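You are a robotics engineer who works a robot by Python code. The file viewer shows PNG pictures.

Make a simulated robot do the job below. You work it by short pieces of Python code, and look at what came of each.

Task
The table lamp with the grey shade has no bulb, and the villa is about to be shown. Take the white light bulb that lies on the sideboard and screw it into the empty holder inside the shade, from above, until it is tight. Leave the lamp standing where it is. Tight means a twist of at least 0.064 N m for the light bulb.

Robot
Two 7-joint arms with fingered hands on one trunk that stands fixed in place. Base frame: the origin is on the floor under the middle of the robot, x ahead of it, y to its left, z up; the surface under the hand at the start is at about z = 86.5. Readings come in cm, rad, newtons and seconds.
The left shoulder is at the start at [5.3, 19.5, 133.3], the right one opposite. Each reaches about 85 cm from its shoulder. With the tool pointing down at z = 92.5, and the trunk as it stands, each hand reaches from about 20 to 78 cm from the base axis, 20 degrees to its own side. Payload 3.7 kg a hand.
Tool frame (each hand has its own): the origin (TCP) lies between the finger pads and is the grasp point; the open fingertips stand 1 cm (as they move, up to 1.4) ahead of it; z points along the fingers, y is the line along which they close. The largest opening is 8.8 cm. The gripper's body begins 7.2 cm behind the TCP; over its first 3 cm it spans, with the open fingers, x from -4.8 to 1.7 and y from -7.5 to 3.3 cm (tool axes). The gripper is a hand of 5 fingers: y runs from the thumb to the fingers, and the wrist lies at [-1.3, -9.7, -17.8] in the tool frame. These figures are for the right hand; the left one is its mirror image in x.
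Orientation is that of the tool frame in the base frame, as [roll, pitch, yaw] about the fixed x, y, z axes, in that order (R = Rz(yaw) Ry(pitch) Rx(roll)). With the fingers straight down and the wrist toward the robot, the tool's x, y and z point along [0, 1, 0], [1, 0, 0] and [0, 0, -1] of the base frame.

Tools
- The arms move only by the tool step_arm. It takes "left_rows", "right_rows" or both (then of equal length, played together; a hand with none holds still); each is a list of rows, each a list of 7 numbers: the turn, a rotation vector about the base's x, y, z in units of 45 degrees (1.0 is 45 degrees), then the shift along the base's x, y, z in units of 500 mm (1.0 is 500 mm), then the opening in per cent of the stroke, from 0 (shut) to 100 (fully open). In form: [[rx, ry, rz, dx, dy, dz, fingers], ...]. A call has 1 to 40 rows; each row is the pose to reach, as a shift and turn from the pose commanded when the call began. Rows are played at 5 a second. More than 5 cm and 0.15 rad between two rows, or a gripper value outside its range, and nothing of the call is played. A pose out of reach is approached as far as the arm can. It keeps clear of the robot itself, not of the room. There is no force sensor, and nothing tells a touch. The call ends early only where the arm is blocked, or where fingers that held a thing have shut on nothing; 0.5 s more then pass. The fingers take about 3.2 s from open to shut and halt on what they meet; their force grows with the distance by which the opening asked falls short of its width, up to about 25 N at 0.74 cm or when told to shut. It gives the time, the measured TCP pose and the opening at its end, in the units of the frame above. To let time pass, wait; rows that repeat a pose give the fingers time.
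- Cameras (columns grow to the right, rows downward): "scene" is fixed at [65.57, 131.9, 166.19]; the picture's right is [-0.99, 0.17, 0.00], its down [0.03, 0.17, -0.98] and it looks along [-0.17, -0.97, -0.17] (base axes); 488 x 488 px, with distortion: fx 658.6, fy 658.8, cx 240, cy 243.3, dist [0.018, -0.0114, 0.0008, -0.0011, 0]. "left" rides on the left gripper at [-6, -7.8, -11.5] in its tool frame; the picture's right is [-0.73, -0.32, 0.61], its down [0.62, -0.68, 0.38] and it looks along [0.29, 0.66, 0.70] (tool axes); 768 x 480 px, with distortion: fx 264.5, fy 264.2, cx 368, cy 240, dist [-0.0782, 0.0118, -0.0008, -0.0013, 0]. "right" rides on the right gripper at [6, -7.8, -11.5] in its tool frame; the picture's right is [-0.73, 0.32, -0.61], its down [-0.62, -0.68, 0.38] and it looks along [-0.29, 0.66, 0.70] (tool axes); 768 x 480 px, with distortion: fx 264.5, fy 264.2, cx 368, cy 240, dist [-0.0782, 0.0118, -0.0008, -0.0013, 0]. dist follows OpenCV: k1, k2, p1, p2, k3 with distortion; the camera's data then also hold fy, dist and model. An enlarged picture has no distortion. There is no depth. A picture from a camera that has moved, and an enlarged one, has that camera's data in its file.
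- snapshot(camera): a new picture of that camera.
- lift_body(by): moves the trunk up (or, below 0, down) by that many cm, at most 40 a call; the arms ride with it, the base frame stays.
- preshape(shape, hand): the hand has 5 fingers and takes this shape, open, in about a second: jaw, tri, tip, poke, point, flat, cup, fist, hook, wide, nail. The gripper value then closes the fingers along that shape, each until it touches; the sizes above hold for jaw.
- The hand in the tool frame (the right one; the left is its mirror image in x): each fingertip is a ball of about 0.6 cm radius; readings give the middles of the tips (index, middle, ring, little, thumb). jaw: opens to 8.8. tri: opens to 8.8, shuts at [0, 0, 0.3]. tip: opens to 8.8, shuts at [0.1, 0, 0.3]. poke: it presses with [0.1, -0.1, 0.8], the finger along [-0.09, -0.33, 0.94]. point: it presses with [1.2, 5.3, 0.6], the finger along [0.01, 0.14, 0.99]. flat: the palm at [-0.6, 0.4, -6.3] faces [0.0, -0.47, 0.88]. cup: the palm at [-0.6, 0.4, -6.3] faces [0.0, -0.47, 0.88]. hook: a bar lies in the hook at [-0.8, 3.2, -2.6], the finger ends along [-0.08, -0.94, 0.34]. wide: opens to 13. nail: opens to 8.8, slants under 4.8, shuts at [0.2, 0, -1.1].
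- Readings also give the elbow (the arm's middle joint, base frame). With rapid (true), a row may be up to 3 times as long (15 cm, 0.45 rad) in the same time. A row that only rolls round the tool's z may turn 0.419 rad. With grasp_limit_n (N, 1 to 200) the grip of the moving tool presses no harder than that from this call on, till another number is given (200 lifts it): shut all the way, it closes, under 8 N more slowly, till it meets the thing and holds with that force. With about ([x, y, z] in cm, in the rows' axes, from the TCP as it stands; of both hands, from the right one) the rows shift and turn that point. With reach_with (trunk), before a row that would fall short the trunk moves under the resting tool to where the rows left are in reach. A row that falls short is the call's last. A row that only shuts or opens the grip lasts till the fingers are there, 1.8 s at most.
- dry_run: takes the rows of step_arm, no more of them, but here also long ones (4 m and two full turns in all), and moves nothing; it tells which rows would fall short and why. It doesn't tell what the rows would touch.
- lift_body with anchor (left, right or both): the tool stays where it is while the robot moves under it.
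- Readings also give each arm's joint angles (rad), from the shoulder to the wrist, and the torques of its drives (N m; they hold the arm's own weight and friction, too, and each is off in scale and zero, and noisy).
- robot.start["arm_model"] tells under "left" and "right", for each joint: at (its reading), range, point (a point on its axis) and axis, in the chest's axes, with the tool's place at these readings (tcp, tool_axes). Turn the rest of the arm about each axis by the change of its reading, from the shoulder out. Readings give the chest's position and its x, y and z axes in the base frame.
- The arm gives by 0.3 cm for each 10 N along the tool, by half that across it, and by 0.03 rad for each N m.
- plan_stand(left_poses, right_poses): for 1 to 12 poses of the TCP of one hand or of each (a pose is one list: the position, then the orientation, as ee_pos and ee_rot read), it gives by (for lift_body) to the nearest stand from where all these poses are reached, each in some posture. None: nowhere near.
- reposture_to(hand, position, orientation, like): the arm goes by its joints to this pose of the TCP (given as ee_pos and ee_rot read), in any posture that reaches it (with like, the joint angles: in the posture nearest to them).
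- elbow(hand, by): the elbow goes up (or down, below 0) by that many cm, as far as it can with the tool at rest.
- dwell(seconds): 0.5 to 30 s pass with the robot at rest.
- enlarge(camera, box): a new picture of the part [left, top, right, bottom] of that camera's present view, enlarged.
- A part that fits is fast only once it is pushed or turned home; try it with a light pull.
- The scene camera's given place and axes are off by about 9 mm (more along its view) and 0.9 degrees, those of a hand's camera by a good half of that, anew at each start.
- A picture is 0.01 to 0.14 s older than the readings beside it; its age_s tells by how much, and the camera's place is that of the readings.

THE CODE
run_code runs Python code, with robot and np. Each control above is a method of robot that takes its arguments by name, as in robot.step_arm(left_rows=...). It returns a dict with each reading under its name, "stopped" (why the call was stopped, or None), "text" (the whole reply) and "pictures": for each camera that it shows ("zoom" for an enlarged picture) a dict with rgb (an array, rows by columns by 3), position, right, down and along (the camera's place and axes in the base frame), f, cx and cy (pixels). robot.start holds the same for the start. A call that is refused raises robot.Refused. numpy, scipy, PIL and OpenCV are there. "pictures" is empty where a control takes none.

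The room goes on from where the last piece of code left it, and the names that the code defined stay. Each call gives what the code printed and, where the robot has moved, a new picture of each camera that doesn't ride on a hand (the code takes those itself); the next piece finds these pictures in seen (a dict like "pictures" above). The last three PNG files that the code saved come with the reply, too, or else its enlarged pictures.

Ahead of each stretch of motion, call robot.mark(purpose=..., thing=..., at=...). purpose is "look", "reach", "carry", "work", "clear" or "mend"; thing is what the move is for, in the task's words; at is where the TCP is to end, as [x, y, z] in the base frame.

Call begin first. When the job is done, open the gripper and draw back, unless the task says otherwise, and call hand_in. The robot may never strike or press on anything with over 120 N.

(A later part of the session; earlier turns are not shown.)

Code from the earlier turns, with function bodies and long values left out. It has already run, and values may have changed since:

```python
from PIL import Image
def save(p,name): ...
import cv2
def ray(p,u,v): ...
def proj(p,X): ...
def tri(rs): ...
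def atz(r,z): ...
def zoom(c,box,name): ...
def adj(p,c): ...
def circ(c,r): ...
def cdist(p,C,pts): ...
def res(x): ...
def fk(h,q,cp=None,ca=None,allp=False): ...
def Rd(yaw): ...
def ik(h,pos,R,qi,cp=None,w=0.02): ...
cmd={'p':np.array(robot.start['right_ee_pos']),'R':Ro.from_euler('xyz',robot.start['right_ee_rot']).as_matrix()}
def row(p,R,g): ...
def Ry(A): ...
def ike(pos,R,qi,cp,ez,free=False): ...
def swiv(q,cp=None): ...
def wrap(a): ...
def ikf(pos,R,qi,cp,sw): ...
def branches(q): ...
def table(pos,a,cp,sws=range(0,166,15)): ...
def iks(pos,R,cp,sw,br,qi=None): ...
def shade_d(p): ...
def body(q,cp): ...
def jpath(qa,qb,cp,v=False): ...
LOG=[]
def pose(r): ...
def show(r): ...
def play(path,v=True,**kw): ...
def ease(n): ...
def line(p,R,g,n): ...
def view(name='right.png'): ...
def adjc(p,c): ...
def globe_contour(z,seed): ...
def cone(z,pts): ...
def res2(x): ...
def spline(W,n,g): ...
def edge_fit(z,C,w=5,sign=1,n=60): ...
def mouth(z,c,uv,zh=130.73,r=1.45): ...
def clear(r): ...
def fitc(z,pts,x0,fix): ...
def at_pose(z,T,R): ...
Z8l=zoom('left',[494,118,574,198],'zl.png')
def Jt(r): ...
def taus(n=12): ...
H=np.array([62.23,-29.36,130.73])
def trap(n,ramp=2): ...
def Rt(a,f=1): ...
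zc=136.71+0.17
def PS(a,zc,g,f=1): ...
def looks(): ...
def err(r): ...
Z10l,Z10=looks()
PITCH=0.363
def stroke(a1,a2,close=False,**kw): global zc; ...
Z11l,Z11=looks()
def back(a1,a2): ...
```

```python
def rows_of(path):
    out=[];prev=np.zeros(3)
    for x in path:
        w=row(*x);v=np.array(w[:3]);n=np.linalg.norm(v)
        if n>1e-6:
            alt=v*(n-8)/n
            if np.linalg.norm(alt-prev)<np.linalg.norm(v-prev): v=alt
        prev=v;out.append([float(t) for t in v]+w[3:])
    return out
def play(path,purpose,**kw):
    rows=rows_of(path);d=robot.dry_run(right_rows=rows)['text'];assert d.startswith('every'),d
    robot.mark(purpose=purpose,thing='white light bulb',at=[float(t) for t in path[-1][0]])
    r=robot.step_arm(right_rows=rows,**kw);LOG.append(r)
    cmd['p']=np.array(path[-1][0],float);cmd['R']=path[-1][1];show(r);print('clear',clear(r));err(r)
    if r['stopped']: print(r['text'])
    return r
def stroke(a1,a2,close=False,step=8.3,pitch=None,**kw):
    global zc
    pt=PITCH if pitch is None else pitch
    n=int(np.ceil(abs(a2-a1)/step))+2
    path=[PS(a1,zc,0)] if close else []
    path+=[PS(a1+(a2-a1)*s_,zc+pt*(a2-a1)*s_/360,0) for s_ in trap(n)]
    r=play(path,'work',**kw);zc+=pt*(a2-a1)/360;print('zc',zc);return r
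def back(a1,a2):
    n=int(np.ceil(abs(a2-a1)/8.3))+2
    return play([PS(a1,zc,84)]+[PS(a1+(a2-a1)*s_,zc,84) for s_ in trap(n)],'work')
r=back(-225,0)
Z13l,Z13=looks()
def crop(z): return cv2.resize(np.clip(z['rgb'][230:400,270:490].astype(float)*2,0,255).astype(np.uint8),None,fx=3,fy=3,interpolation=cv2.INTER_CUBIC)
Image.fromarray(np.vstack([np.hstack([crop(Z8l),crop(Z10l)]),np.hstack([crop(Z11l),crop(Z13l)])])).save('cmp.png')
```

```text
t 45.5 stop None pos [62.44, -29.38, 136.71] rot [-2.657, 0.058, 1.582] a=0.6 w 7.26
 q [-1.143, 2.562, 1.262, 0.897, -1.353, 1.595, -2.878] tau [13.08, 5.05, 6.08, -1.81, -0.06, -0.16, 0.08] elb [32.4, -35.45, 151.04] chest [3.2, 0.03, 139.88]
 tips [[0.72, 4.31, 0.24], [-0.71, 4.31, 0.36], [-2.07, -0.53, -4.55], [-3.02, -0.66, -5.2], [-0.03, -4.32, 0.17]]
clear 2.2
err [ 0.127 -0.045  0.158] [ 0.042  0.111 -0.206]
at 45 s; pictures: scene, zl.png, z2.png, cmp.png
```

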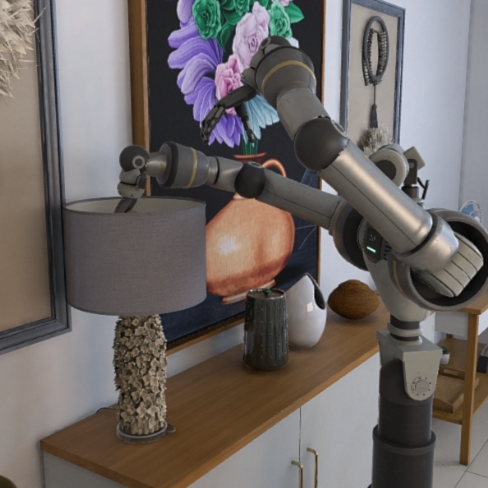

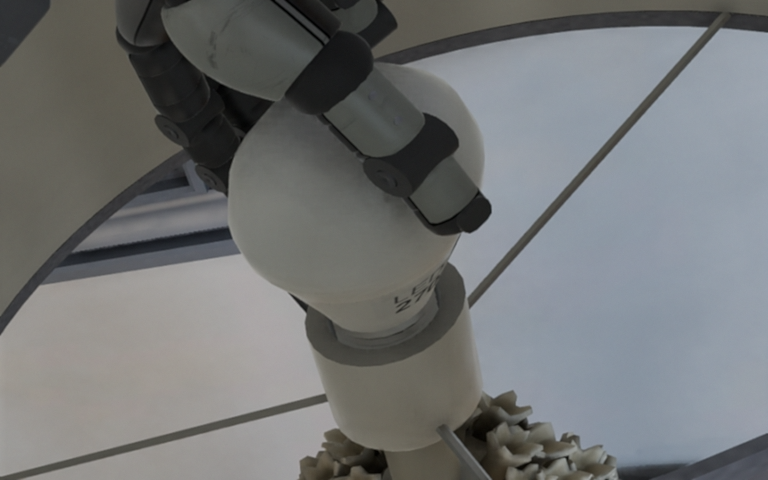

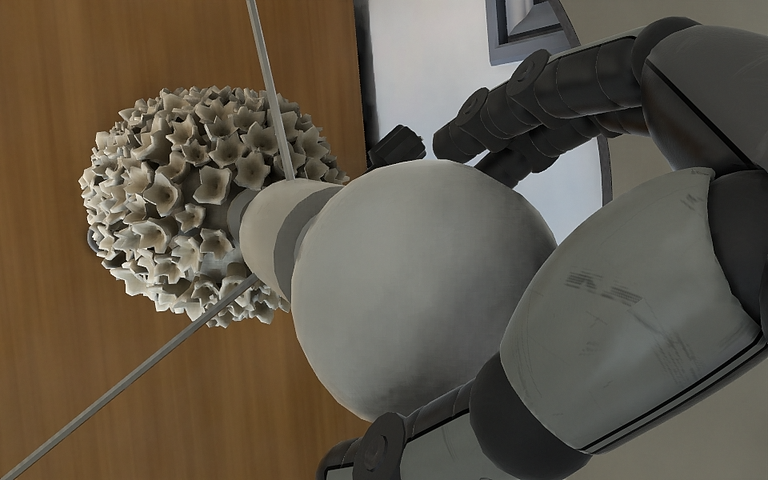

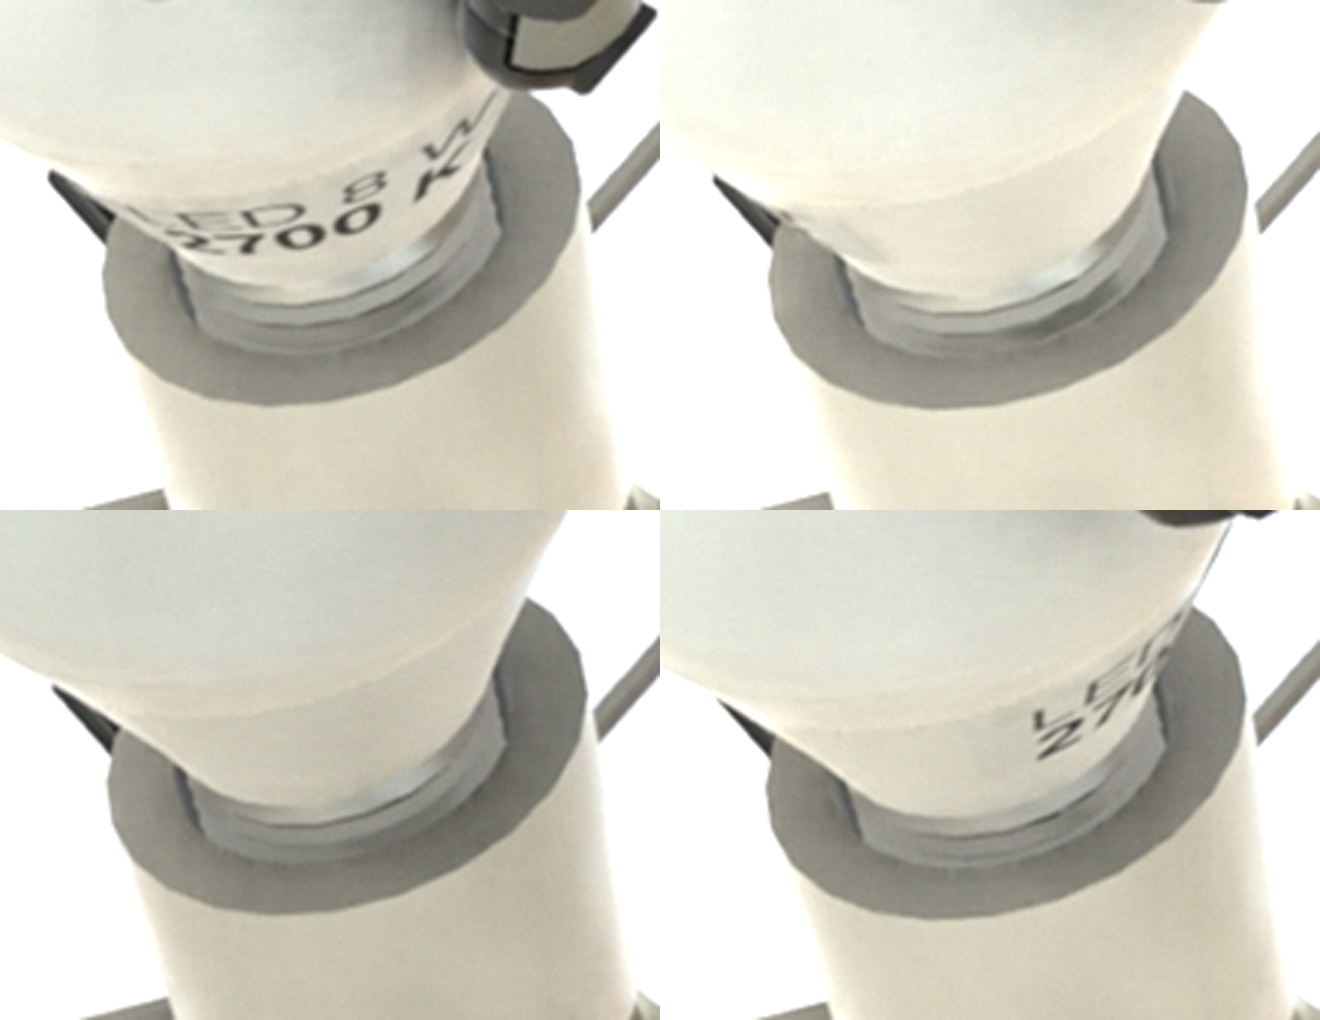

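```python
H[:2]+=[-0.04,-0.02]
r=stroke(0,-100,True)
Z14l,Z14=looks()
Image.fromarray(np.hstack([crop(Z13l),crop(Z14l)])).save('cmp.png')
```

```text
t 50.2 stop None pos [62.31, -29.36, 136.55] rot [-2.647, 0.05, -0.16] a=-99.2 w 5.31
 q [-1.131, 2.564, 1.232, 0.906, -1.349, 1.831, -1.147] tau [13.48, 4.69, 5.45, -1.94, -0.53, -0.36, 0.2] elb [32.15, -35.24, 151.03] chest [3.03, 0.13, 139.81]
 tips [[0.8, 3.19, 0.37], [-0.85, 3.13, 0.22], [-2.03, -0.49, -5.32], [-3.09, -0.48, -5.84], [-0.05, -3.62, 0.1]]
clear 2.2
err [0.108 0.104 0.1  ] [-0.246  0.063 -0.052]
zc 136.55229166666666
at 50 s; pictures: scene, zl.png, z2.png, cmp.png
```

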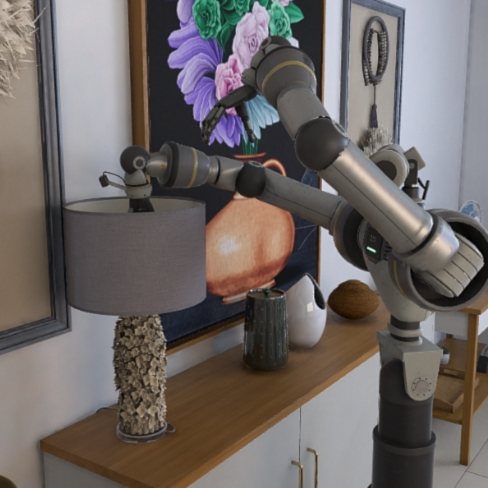

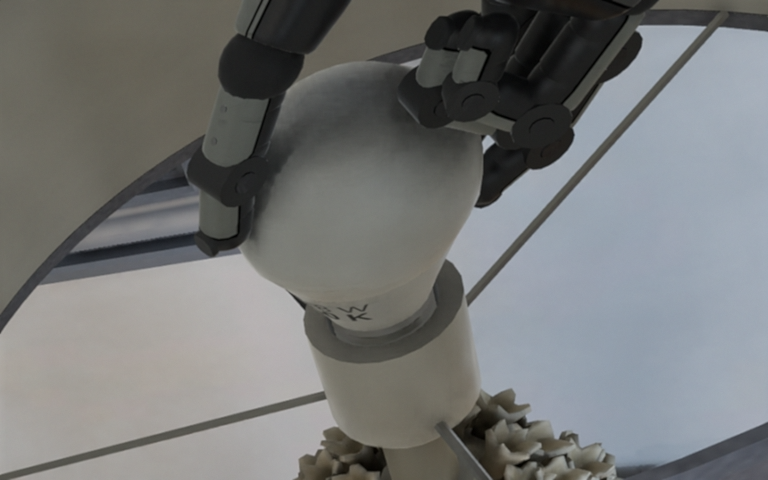

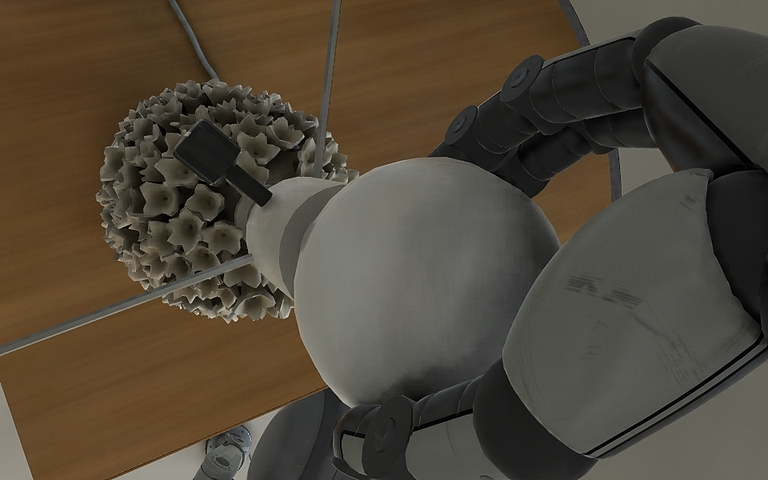

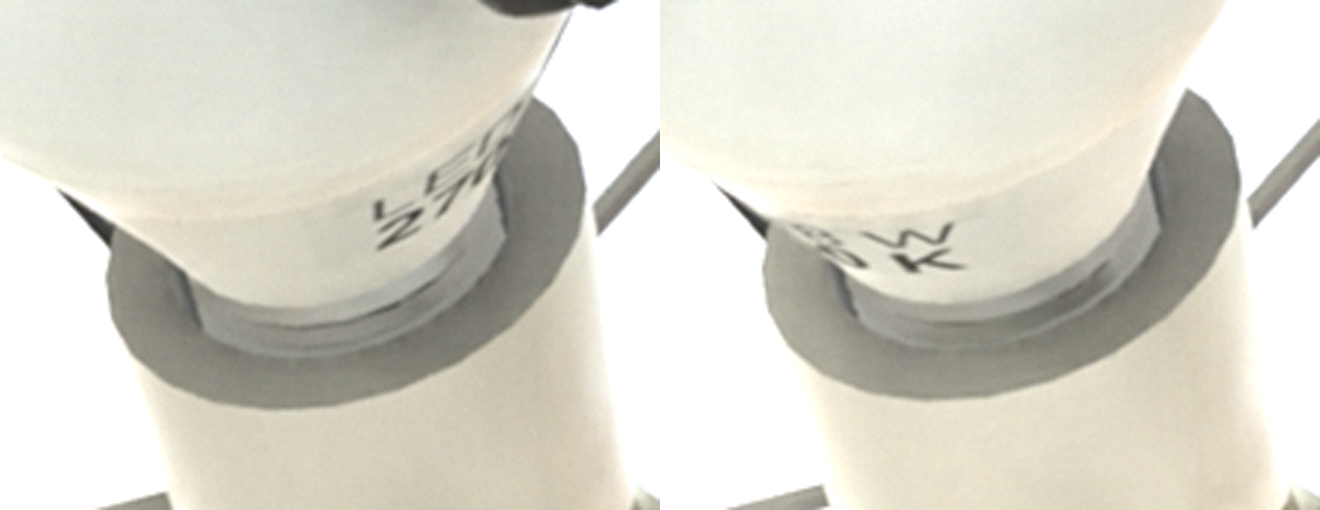

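```python
H[:2]+=[-0.03,0.0]
r=stroke(-100,-225)
Z15l,Z15=looks()
def crop2(z): return cv2.resize(np.clip(z['rgb'][140:420,270:580].astype(float)*1.6,0,255).astype(np.uint8),None,fx=2,fy=2,interpolation=cv2.INTER_CUBIC)
Image.fromarray(np.hstack([crop2(Z14),crop2(Z15)])).save('cmp.png')
```

```text
t 54.3 stop None pos [62.29, -29.22, 136.46] rot [-2.643, 0.071, -2.344] a=135.7 w 5.3
 q [-1.122, 2.564, 1.206, 0.908, -1.045, 1.719, 1.079] tau [12.58, 2.34, 4.57, -1.86, -0.36, 0.77, 0.2] elb [32.13, -35.34, 151.51] chest [3.2, 0.05, 139.83]
 tips [[0.72, 3.23, 0.27], [-0.79, 3.15, 0.29], [-2.03, -0.49, -5.32], [-3.09, -0.48, -5.84], [-0.05, -3.62, 0.1]]
clear 2.4
err [0.204 0.12  0.137] [ 0.116  0.128 -0.198]
zc 136.42624999999998
at 54 s; pictures: scene, zl.png, z2.png, cmp.png
```

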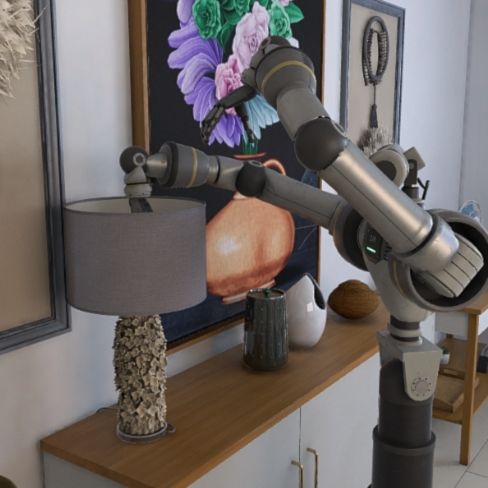

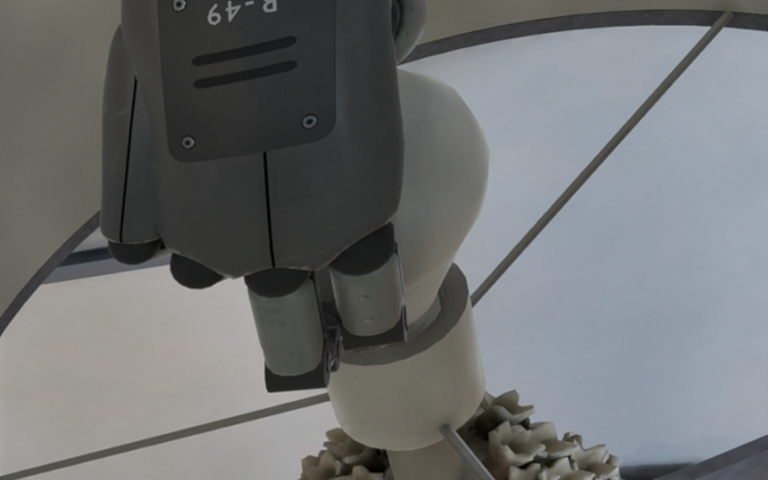

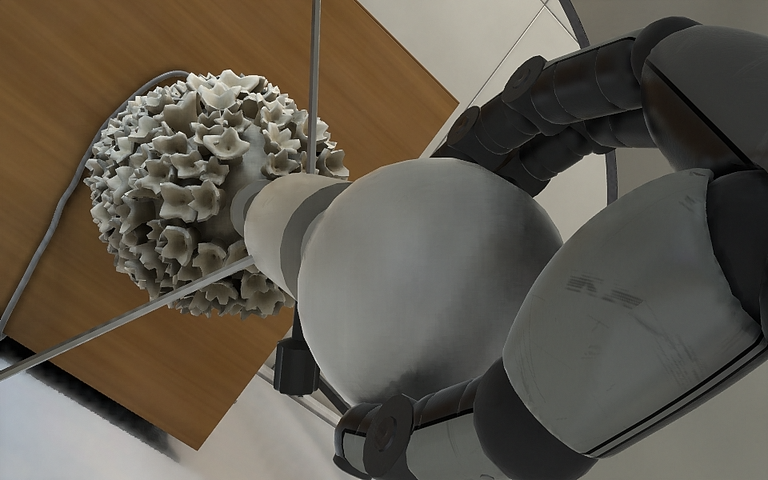

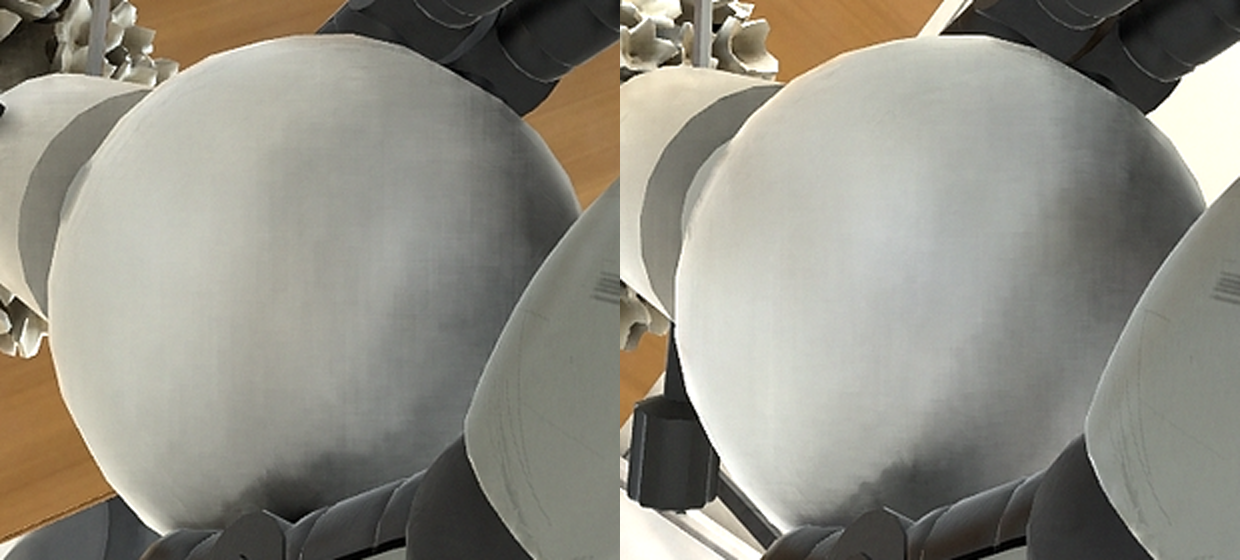

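```python
r=back(-225,0)
Z16l,Z16=looks()
Image.fromarray(np.hstack([crop(Z13l),crop(Z16l)])).save('cmp.png')
```

```text
t 61.9 stop None pos [62.19, -29.4, 136.41] rot [-2.66, 0.059, 1.587] a=0.9 w 7.29
 q [-1.143, 2.555, 1.258, 0.911, -1.353, 1.588, -2.876] tau [13.12, 4.92, 6.09, -2.02, -0.1, -0.14, 0.1] elb [32.36, -35.73, 150.64] chest [3.16, 0.02, 139.85]
 tips [[0.77, 4.24, 0.27], [-0.67, 4.31, 0.26], [-2.13, -0.56, -4.65], [-3.02, -0.72, -5.18], [-0.08, -4.45, 0.2]]
clear 1.9
err [-0.053 -0.045  0.085] [-0.013 -0.062  0.09 ]
at 62 s; pictures: scene, zl.png, z2.png, cmp.png
```

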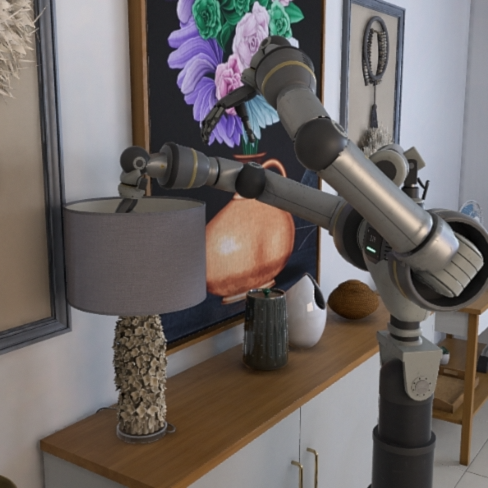

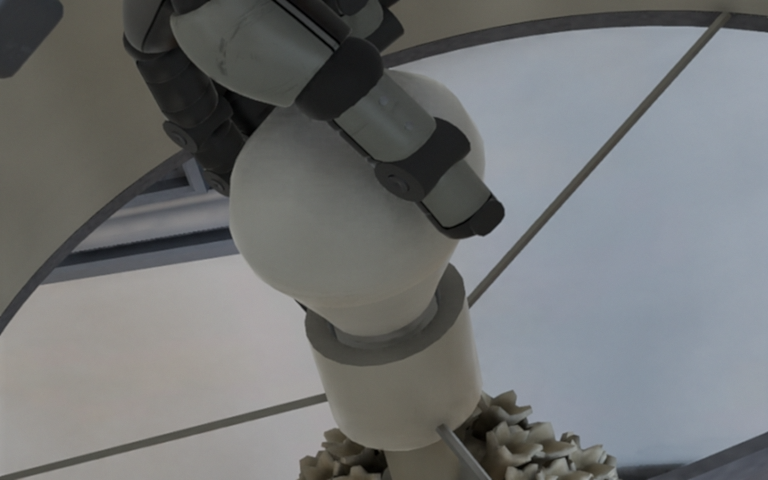

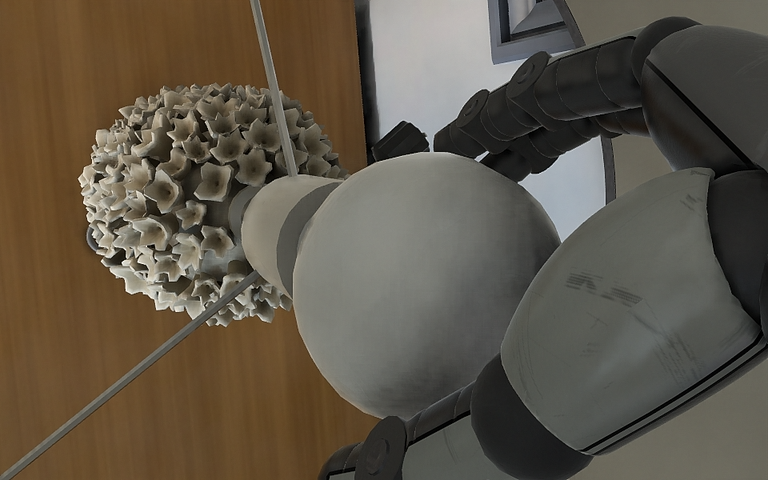

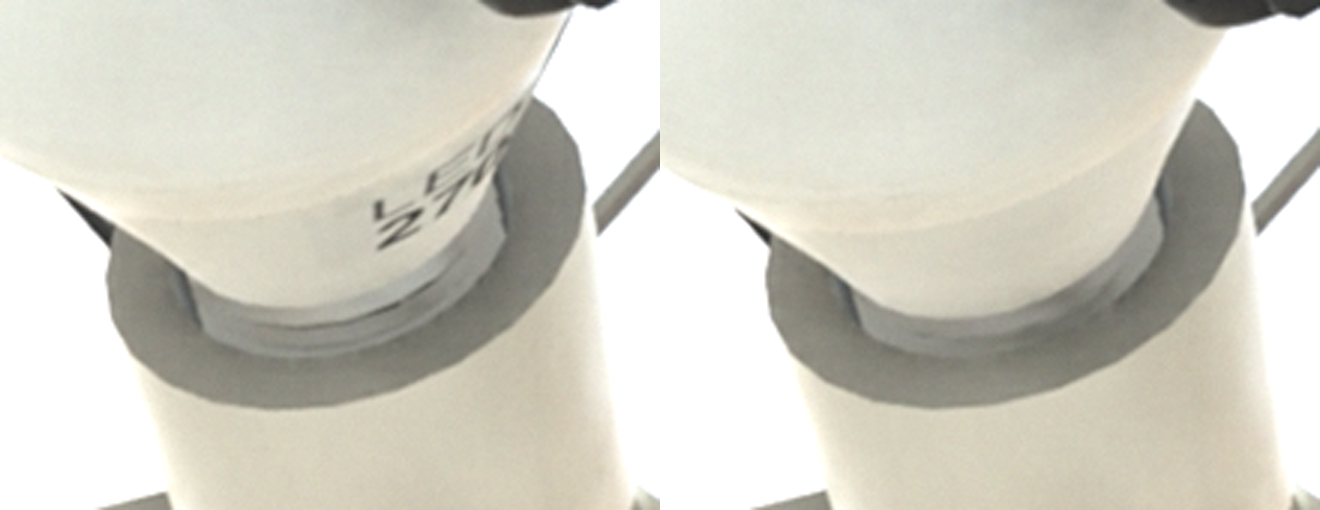

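```python
H[:2]+=[0.04,0.0]
r=stroke(0,-60,True)
Z17l,Z17=looks()
Image.fromarray(np.hstack([crop2(Z16),crop2(Z17)])).save('cmp.png')
```

```text
t 65.5 stop None pos [62.27, -29.53, 136.46] rot [-2.655, 0.053, 0.538] a=-59.2 w 5.36
 q [-1.112, 2.562, 1.183, 0.92, -1.365, 1.709, -1.845] tau [13.12, 5.52, 5.74, -2.84, -0.28, -0.51, 0.19] elb [31.98, -35.4, 151.77] chest [3.19, 0.02, 139.75]
 tips [[0.76, 3.2, 0.26], [-0.7, 3.1, 0.26], [-2.11, -0.47, -5.28], [-3.09, -0.44, -5.77], [-0.03, -3.56, 0.14]]
clear 2.5
err [ 0.006 -0.092  0.196] [-0.302  0.054 -0.033]
zc 136.36575
at 66 s; pictures: scene, zl.png, z2.png, cmp.png
```

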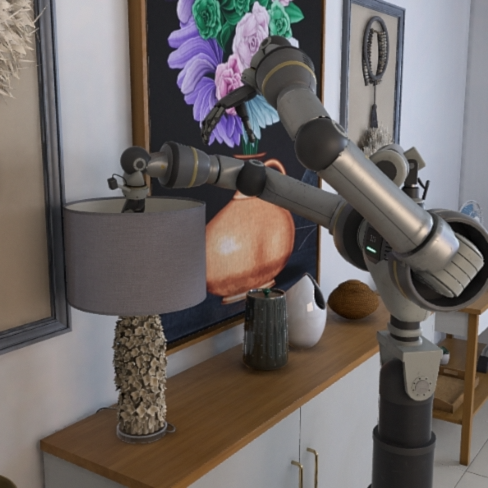

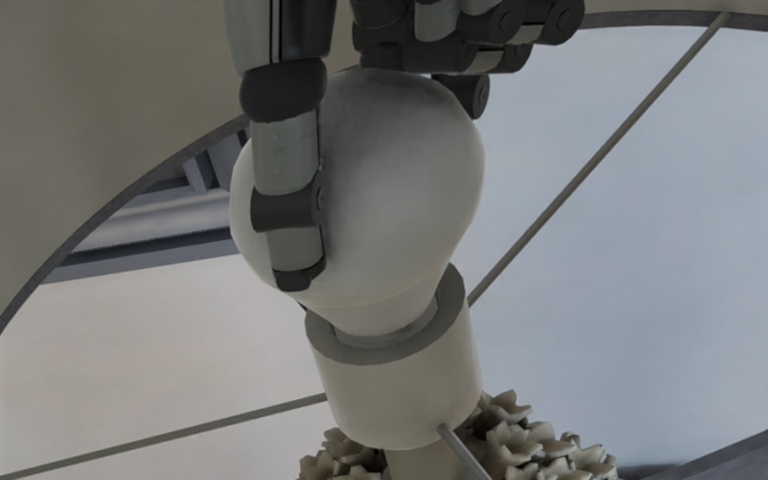

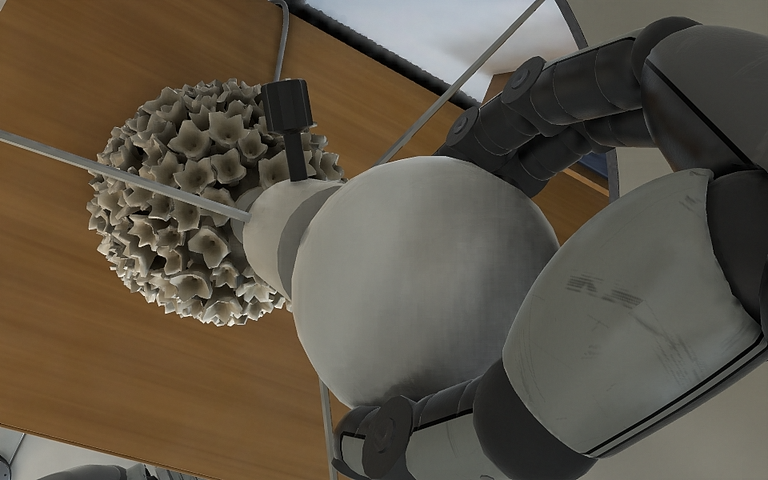

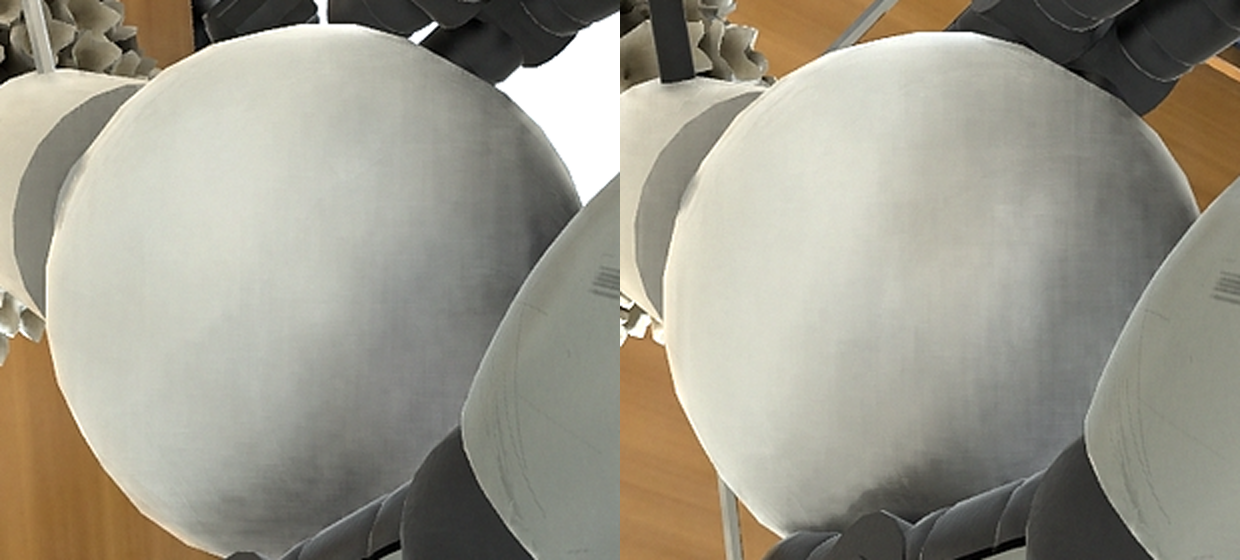

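```python
r=stroke(-60,-130)
Z18l,Z18=looks()
Image.fromarray(np.vstack([np.hstack([crop(Z13l),crop(Z16l)]),np.hstack([crop(Z17l),crop(Z18l)])])).save('cmp.png')
```

```text
t 68.1 stop None pos [62.17, -29.36, 136.24] rot [-2.643, 0.051, -0.683] a=-129.1 w 5.35
 q [-1.134, 2.564, 1.23, 0.906, -1.274, 1.868, -0.609] tau [13.05, 2.88, 6.03, -3.09, -0.43, -0.41, 0.22] elb [32.4, -35.39, 151.37] chest [3.17, 0.03, 139.71]
 tips [[0.76, 3.2, 0.26], [-0.84, 3.04, 0.29], [-2.11, -0.47, -5.28], [-3.09, -0.44, -5.77], [-0.03, -3.56, 0.14]]
clear 2.2
err [0.002 0.098 0.048] [-0.329  0.1   -0.031]
zc 136.29516666666666
at 68 s; pictures: scene, zl.png, z2.png, cmp.png
```

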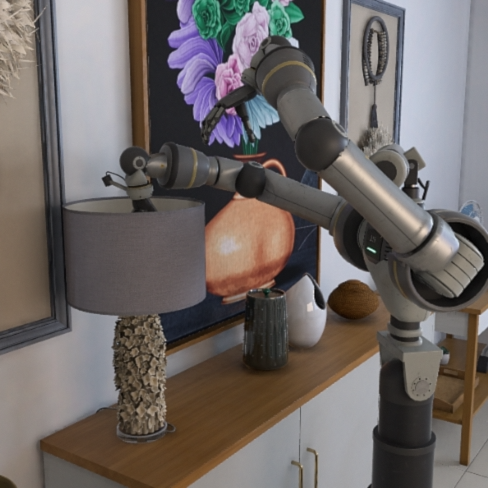

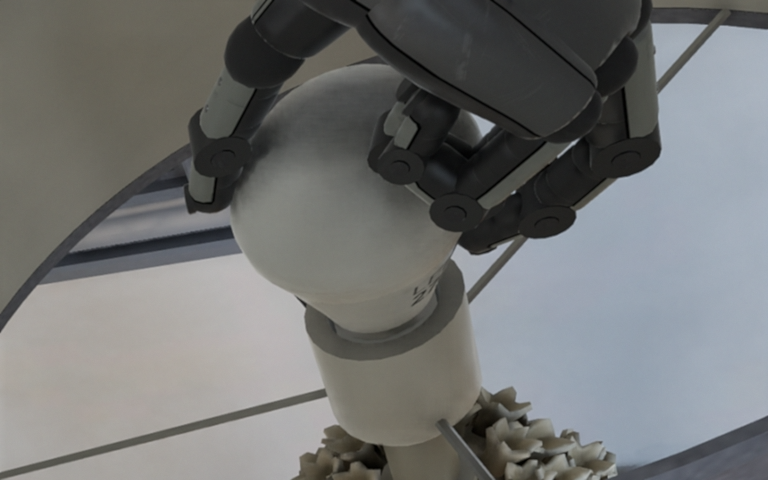

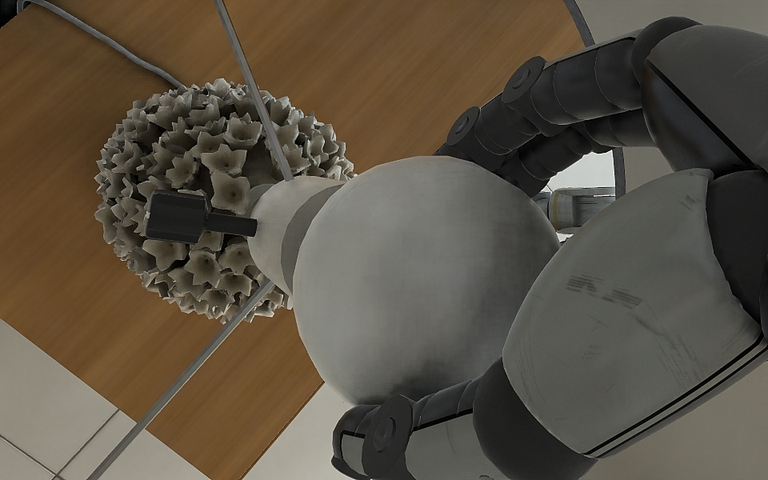

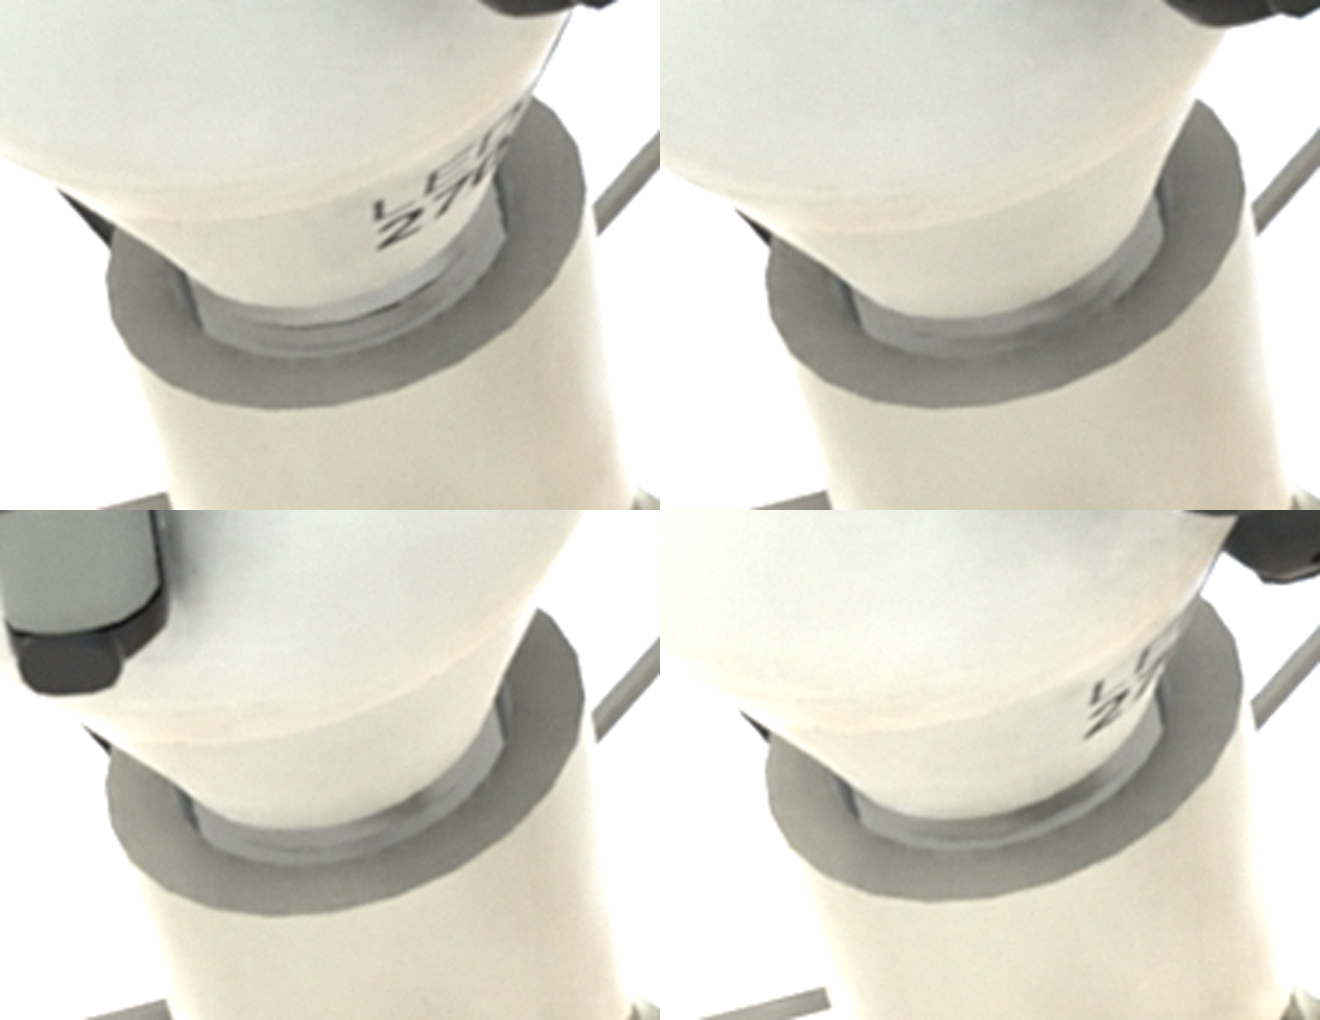

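```python
H[:2]+=[-0.04,0.03]
r=stroke(-130,-155,step=5)
Z19l,Z19=looks()
Image.fromarray(np.hstack([crop(Z18l),crop(Z19l)])).save('cmp.png')
```

```text
t 69.7 stop None pos [62.11, -29.27, 136.16] rot [-2.641, 0.054, -1.12] a=-154.2 w 5.31
 q [-1.121, 2.569, 1.194, 0.911, -1.173, 1.857, -0.157] tau [12.78, 2.18, 4.7, -2.57, -0.57, -0.22, 0.17] elb [32.17, -34.94, 151.32] chest [3.19, 0.05, 139.71]
 tips [[0.82, 3.13, 0.3], [-0.84, 3.04, 0.29], [-2.11, -0.47, -5.28], [-3.09, -0.44, -5.77], [-0.14, -3.61, 0.23]]
clear 2.1
err [ 0.012  0.137 -0.006] [-0.355  0.207 -0.076]
zc 136.26995833333334
at 70 s; pictures: scene, zl.png, z2.png, cmp.png
```

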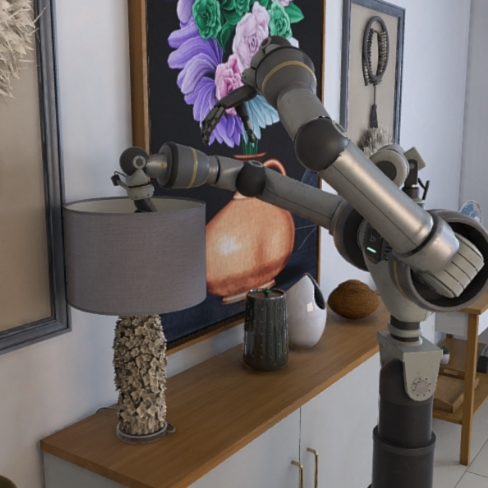

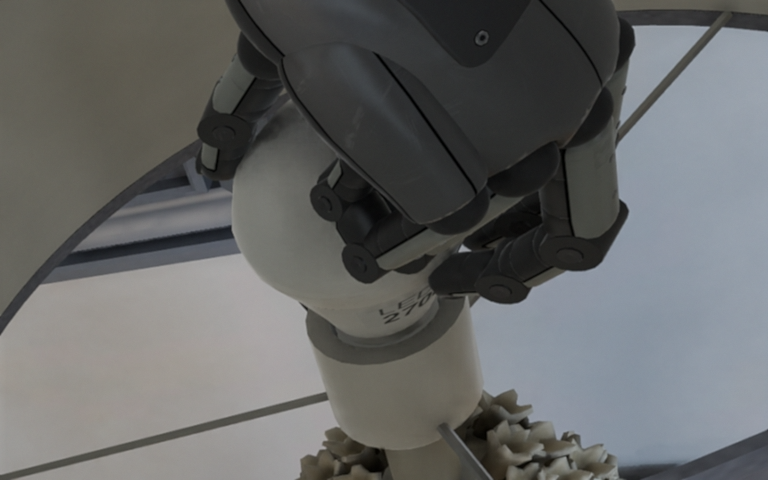

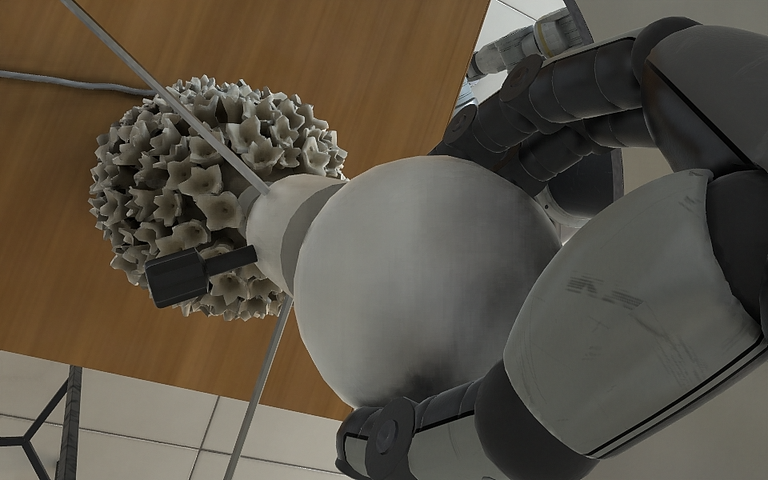

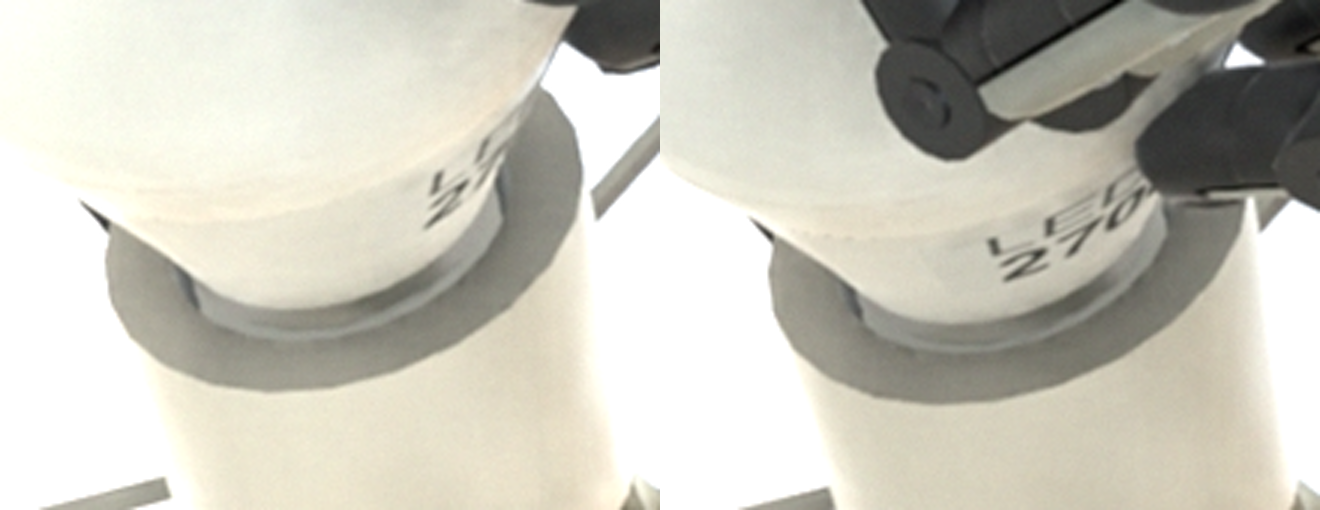

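```python
F19=zoom('right',[305,225,435,345],'z1.png')
r=stroke(-155,-225,step=7)
Z20l,Z20=looks();F20=zoom('right',[305,225,435,345],'z1.png')
Image.fromarray(np.hstack([F19['rgb'][:,140:640],F20['rgb'][:,140:640]])).save('cmp.png');save(Z20l,'zl.png');save(Z20,'z2.png')
```

```text
t 72.4 stop None pos [62.11, -29.29, 136.22] rot [-2.643, 0.063, -2.338] a=136.0 w 5.51
 q [-1.119, 2.566, 1.192, 0.913, -1.042, 1.716, 1.073] tau [12.78, 4.49, 5.59, -2.1, 0.04, 0.17, 0.21] elb [32.23, -35.33, 151.42] chest [3.24, 0.02, 139.71]
 tips [[0.82, 3.13, 0.3], [-0.77, 3.16, 0.27], [-2.11, -0.47, -5.28], [-3.09, -0.44, -5.77], [0.03, -3.63, 0.3]]
clear 2.2
err [0.024 0.02  0.124] [-0.214  0.447  0.145]
zc 136.199375
at 72 s; pictures: scene, cmp.png, zl.png, z2.png
```

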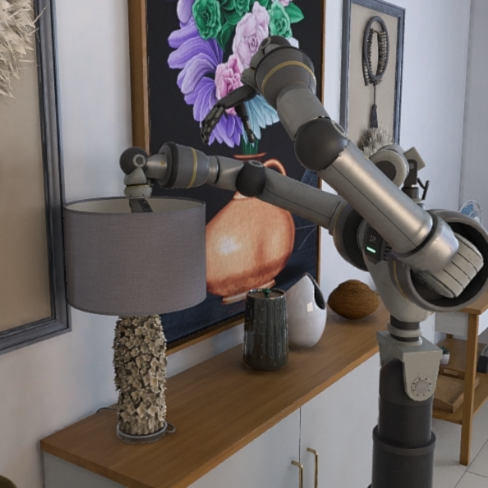

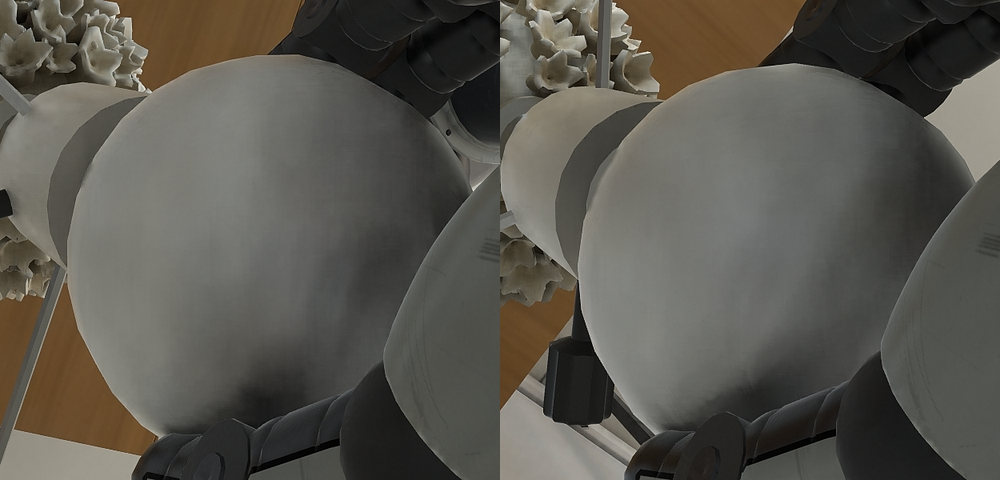

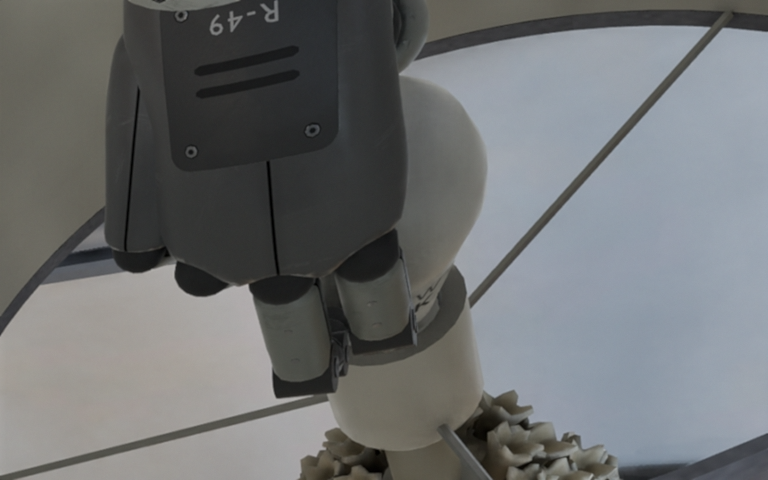

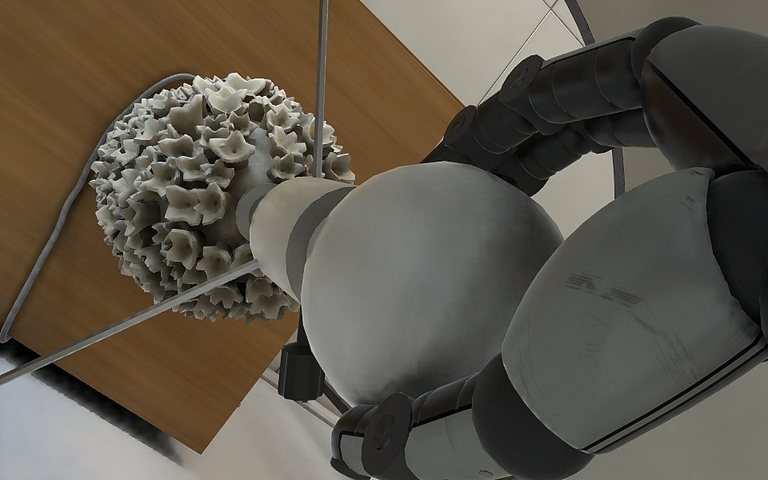

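```python
def twist(r):
    J,A=Jt(r);M=np.linalg.solve(J[4:,3:],np.array(r['right_joint torques'])[4:]);return M
for l in [robot.start]+LOG: print(l['time_s'],l['right_gripper_width'],np.array(l['right_joint angles'])[4:],l['right_joint torques'][4:],twist(l))
print(robot.snapshot(camera='left').keys())
```

```text
0.0 8.76 [-0.866  1.778 -2.796] [-0.25, -0.52, 0.1] [ 0.025 -0.569 -0.107]
6.6 8.62 [-2.073  0.979 -3.009] [-0.04, -0.38, 0.07] [ 0.007 -0.389 -0.083]
8.5 7.16 [-2.382  0.852 -2.861] [-0.22, -0.54, 0.09] [-0.194 -0.6   -0.198]
10.4 5.19 [-2.388  0.845 -2.861] [-0.18, -0.53, 0.11] [-0.157 -0.587 -0.196]
11.7 5.21 [-2.438  0.721 -2.662] [-0.13, -0.4, 0.14] [-0.091 -0.511 -0.193]
17.8 5.27 [-1.587  1.485 -2.388] [-0.41, -0.37, 0.18] [-0.134 -0.55  -0.176]
20.1 5.27 [-1.443  1.082 -2.695] [-0.25, -0.46, 0.12] [ 0.028 -0.564 -0.167]
21.1 5.26 [-1.463  1.054 -2.669] [-0.23, -0.5, 0.1] [ 0.062 -0.588 -0.115]
22.3 5.0 [-1.454  1.002 -2.651] [-0.53, -0.93, 0.17] [ 0.031 -1.169 -0.267]
25.4 5.06 [-1.864  1.899 -1.274] [-0.92, 0.73, 0.13] [-1.127  0.064 -0.368]
29.7 7.24 [-1.321  1.578 -2.887] [-0.22, -0.06, 0.12] [-0.172 -0.125 -0.144]
34.4 5.29 [-1.358  1.868 -0.963] [-0.32, -0.47, 0.16] [-0.157 -0.545 -0.076]
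38.0 5.32 [-1.087  1.749  1.086] [-0.47, 0.42, 0.1] [-0.572  0.265 -0.023]
45.5 7.26 [-1.353  1.595 -2.878] [-0.06, -0.16, 0.08] [ 0.001 -0.174 -0.071]
50.2 5.31 [-1.349  1.831 -1.147] [-0.53, -0.36, 0.2] [-0.393 -0.5   -0.102]
54.3 5.3 [-1.045  1.719  1.079] [-0.36, 0.77, 0.2] [-0.562  0.651 -0.068]
61.9 7.29 [-1.353  1.588 -2.876] [-0.1, -0.14, 0.1] [-0.039 -0.168 -0.098]
65.5 5.36 [-1.365  1.709 -1.845] [-0.28, -0.51, 0.19] [-0.107 -0.584 -0.1  ]
68.1 5.35 [-1.274  1.868 -0.609] [-0.43, -0.41, 0.22] [-0.277 -0.515 -0.142]
69.7 5.31 [-1.173  1.857 -0.157] [-0.57, -0.22, 0.17] [-0.476 -0.372 -0.09 ]
72.4 5.51 [-1.042  1.716  1.073] [0.04, 0.17, 0.21] [ 0.003  0.213 -0.181]
dict_keys(['stopped', 'text', 'taken', 'pictures'])
at 72 s; pictures: none, as the robot has not moved
```

```python
r=stroke(-225,-235,close=True,step=3,pitch=0,grasp_limit_n=8);print(twist(r))
Z21l,Z21=looks()
Image.fromarray(np.hstack([crop(Z20l),crop(Z21l)])).save('cmp.png')
```

```text
t 74.1 stop None pos [62.08, -29.25, 136.2] rot [-2.646, 0.071, -2.508] a=126.3 w 5.54
 q [-1.129, 2.559, 1.216, 0.915, -1.056, 1.691, 1.246] tau [13.74, 3.78, 5.95, -2.14, -0.2, -0.73, 0.21] elb [32.35, -35.37, 151.28] chest [3.19, 0.0, 139.78]
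 tips [[0.68, 3.18, 0.31], [-0.75, 3.22, 0.37], [-2.08, -0.36, -5.43], [-3.17, -0.44, -5.87], [0.02, -3.45, 0.27]]
clear 2.1
err [-0.014  0.047  0.104] [0.153 0.193 0.417]
zc 136.199375
[ 0.049 -0.705 -0.33 ]
at 74 s; pictures: scene, zl.png, z2.png, cmp.png
```

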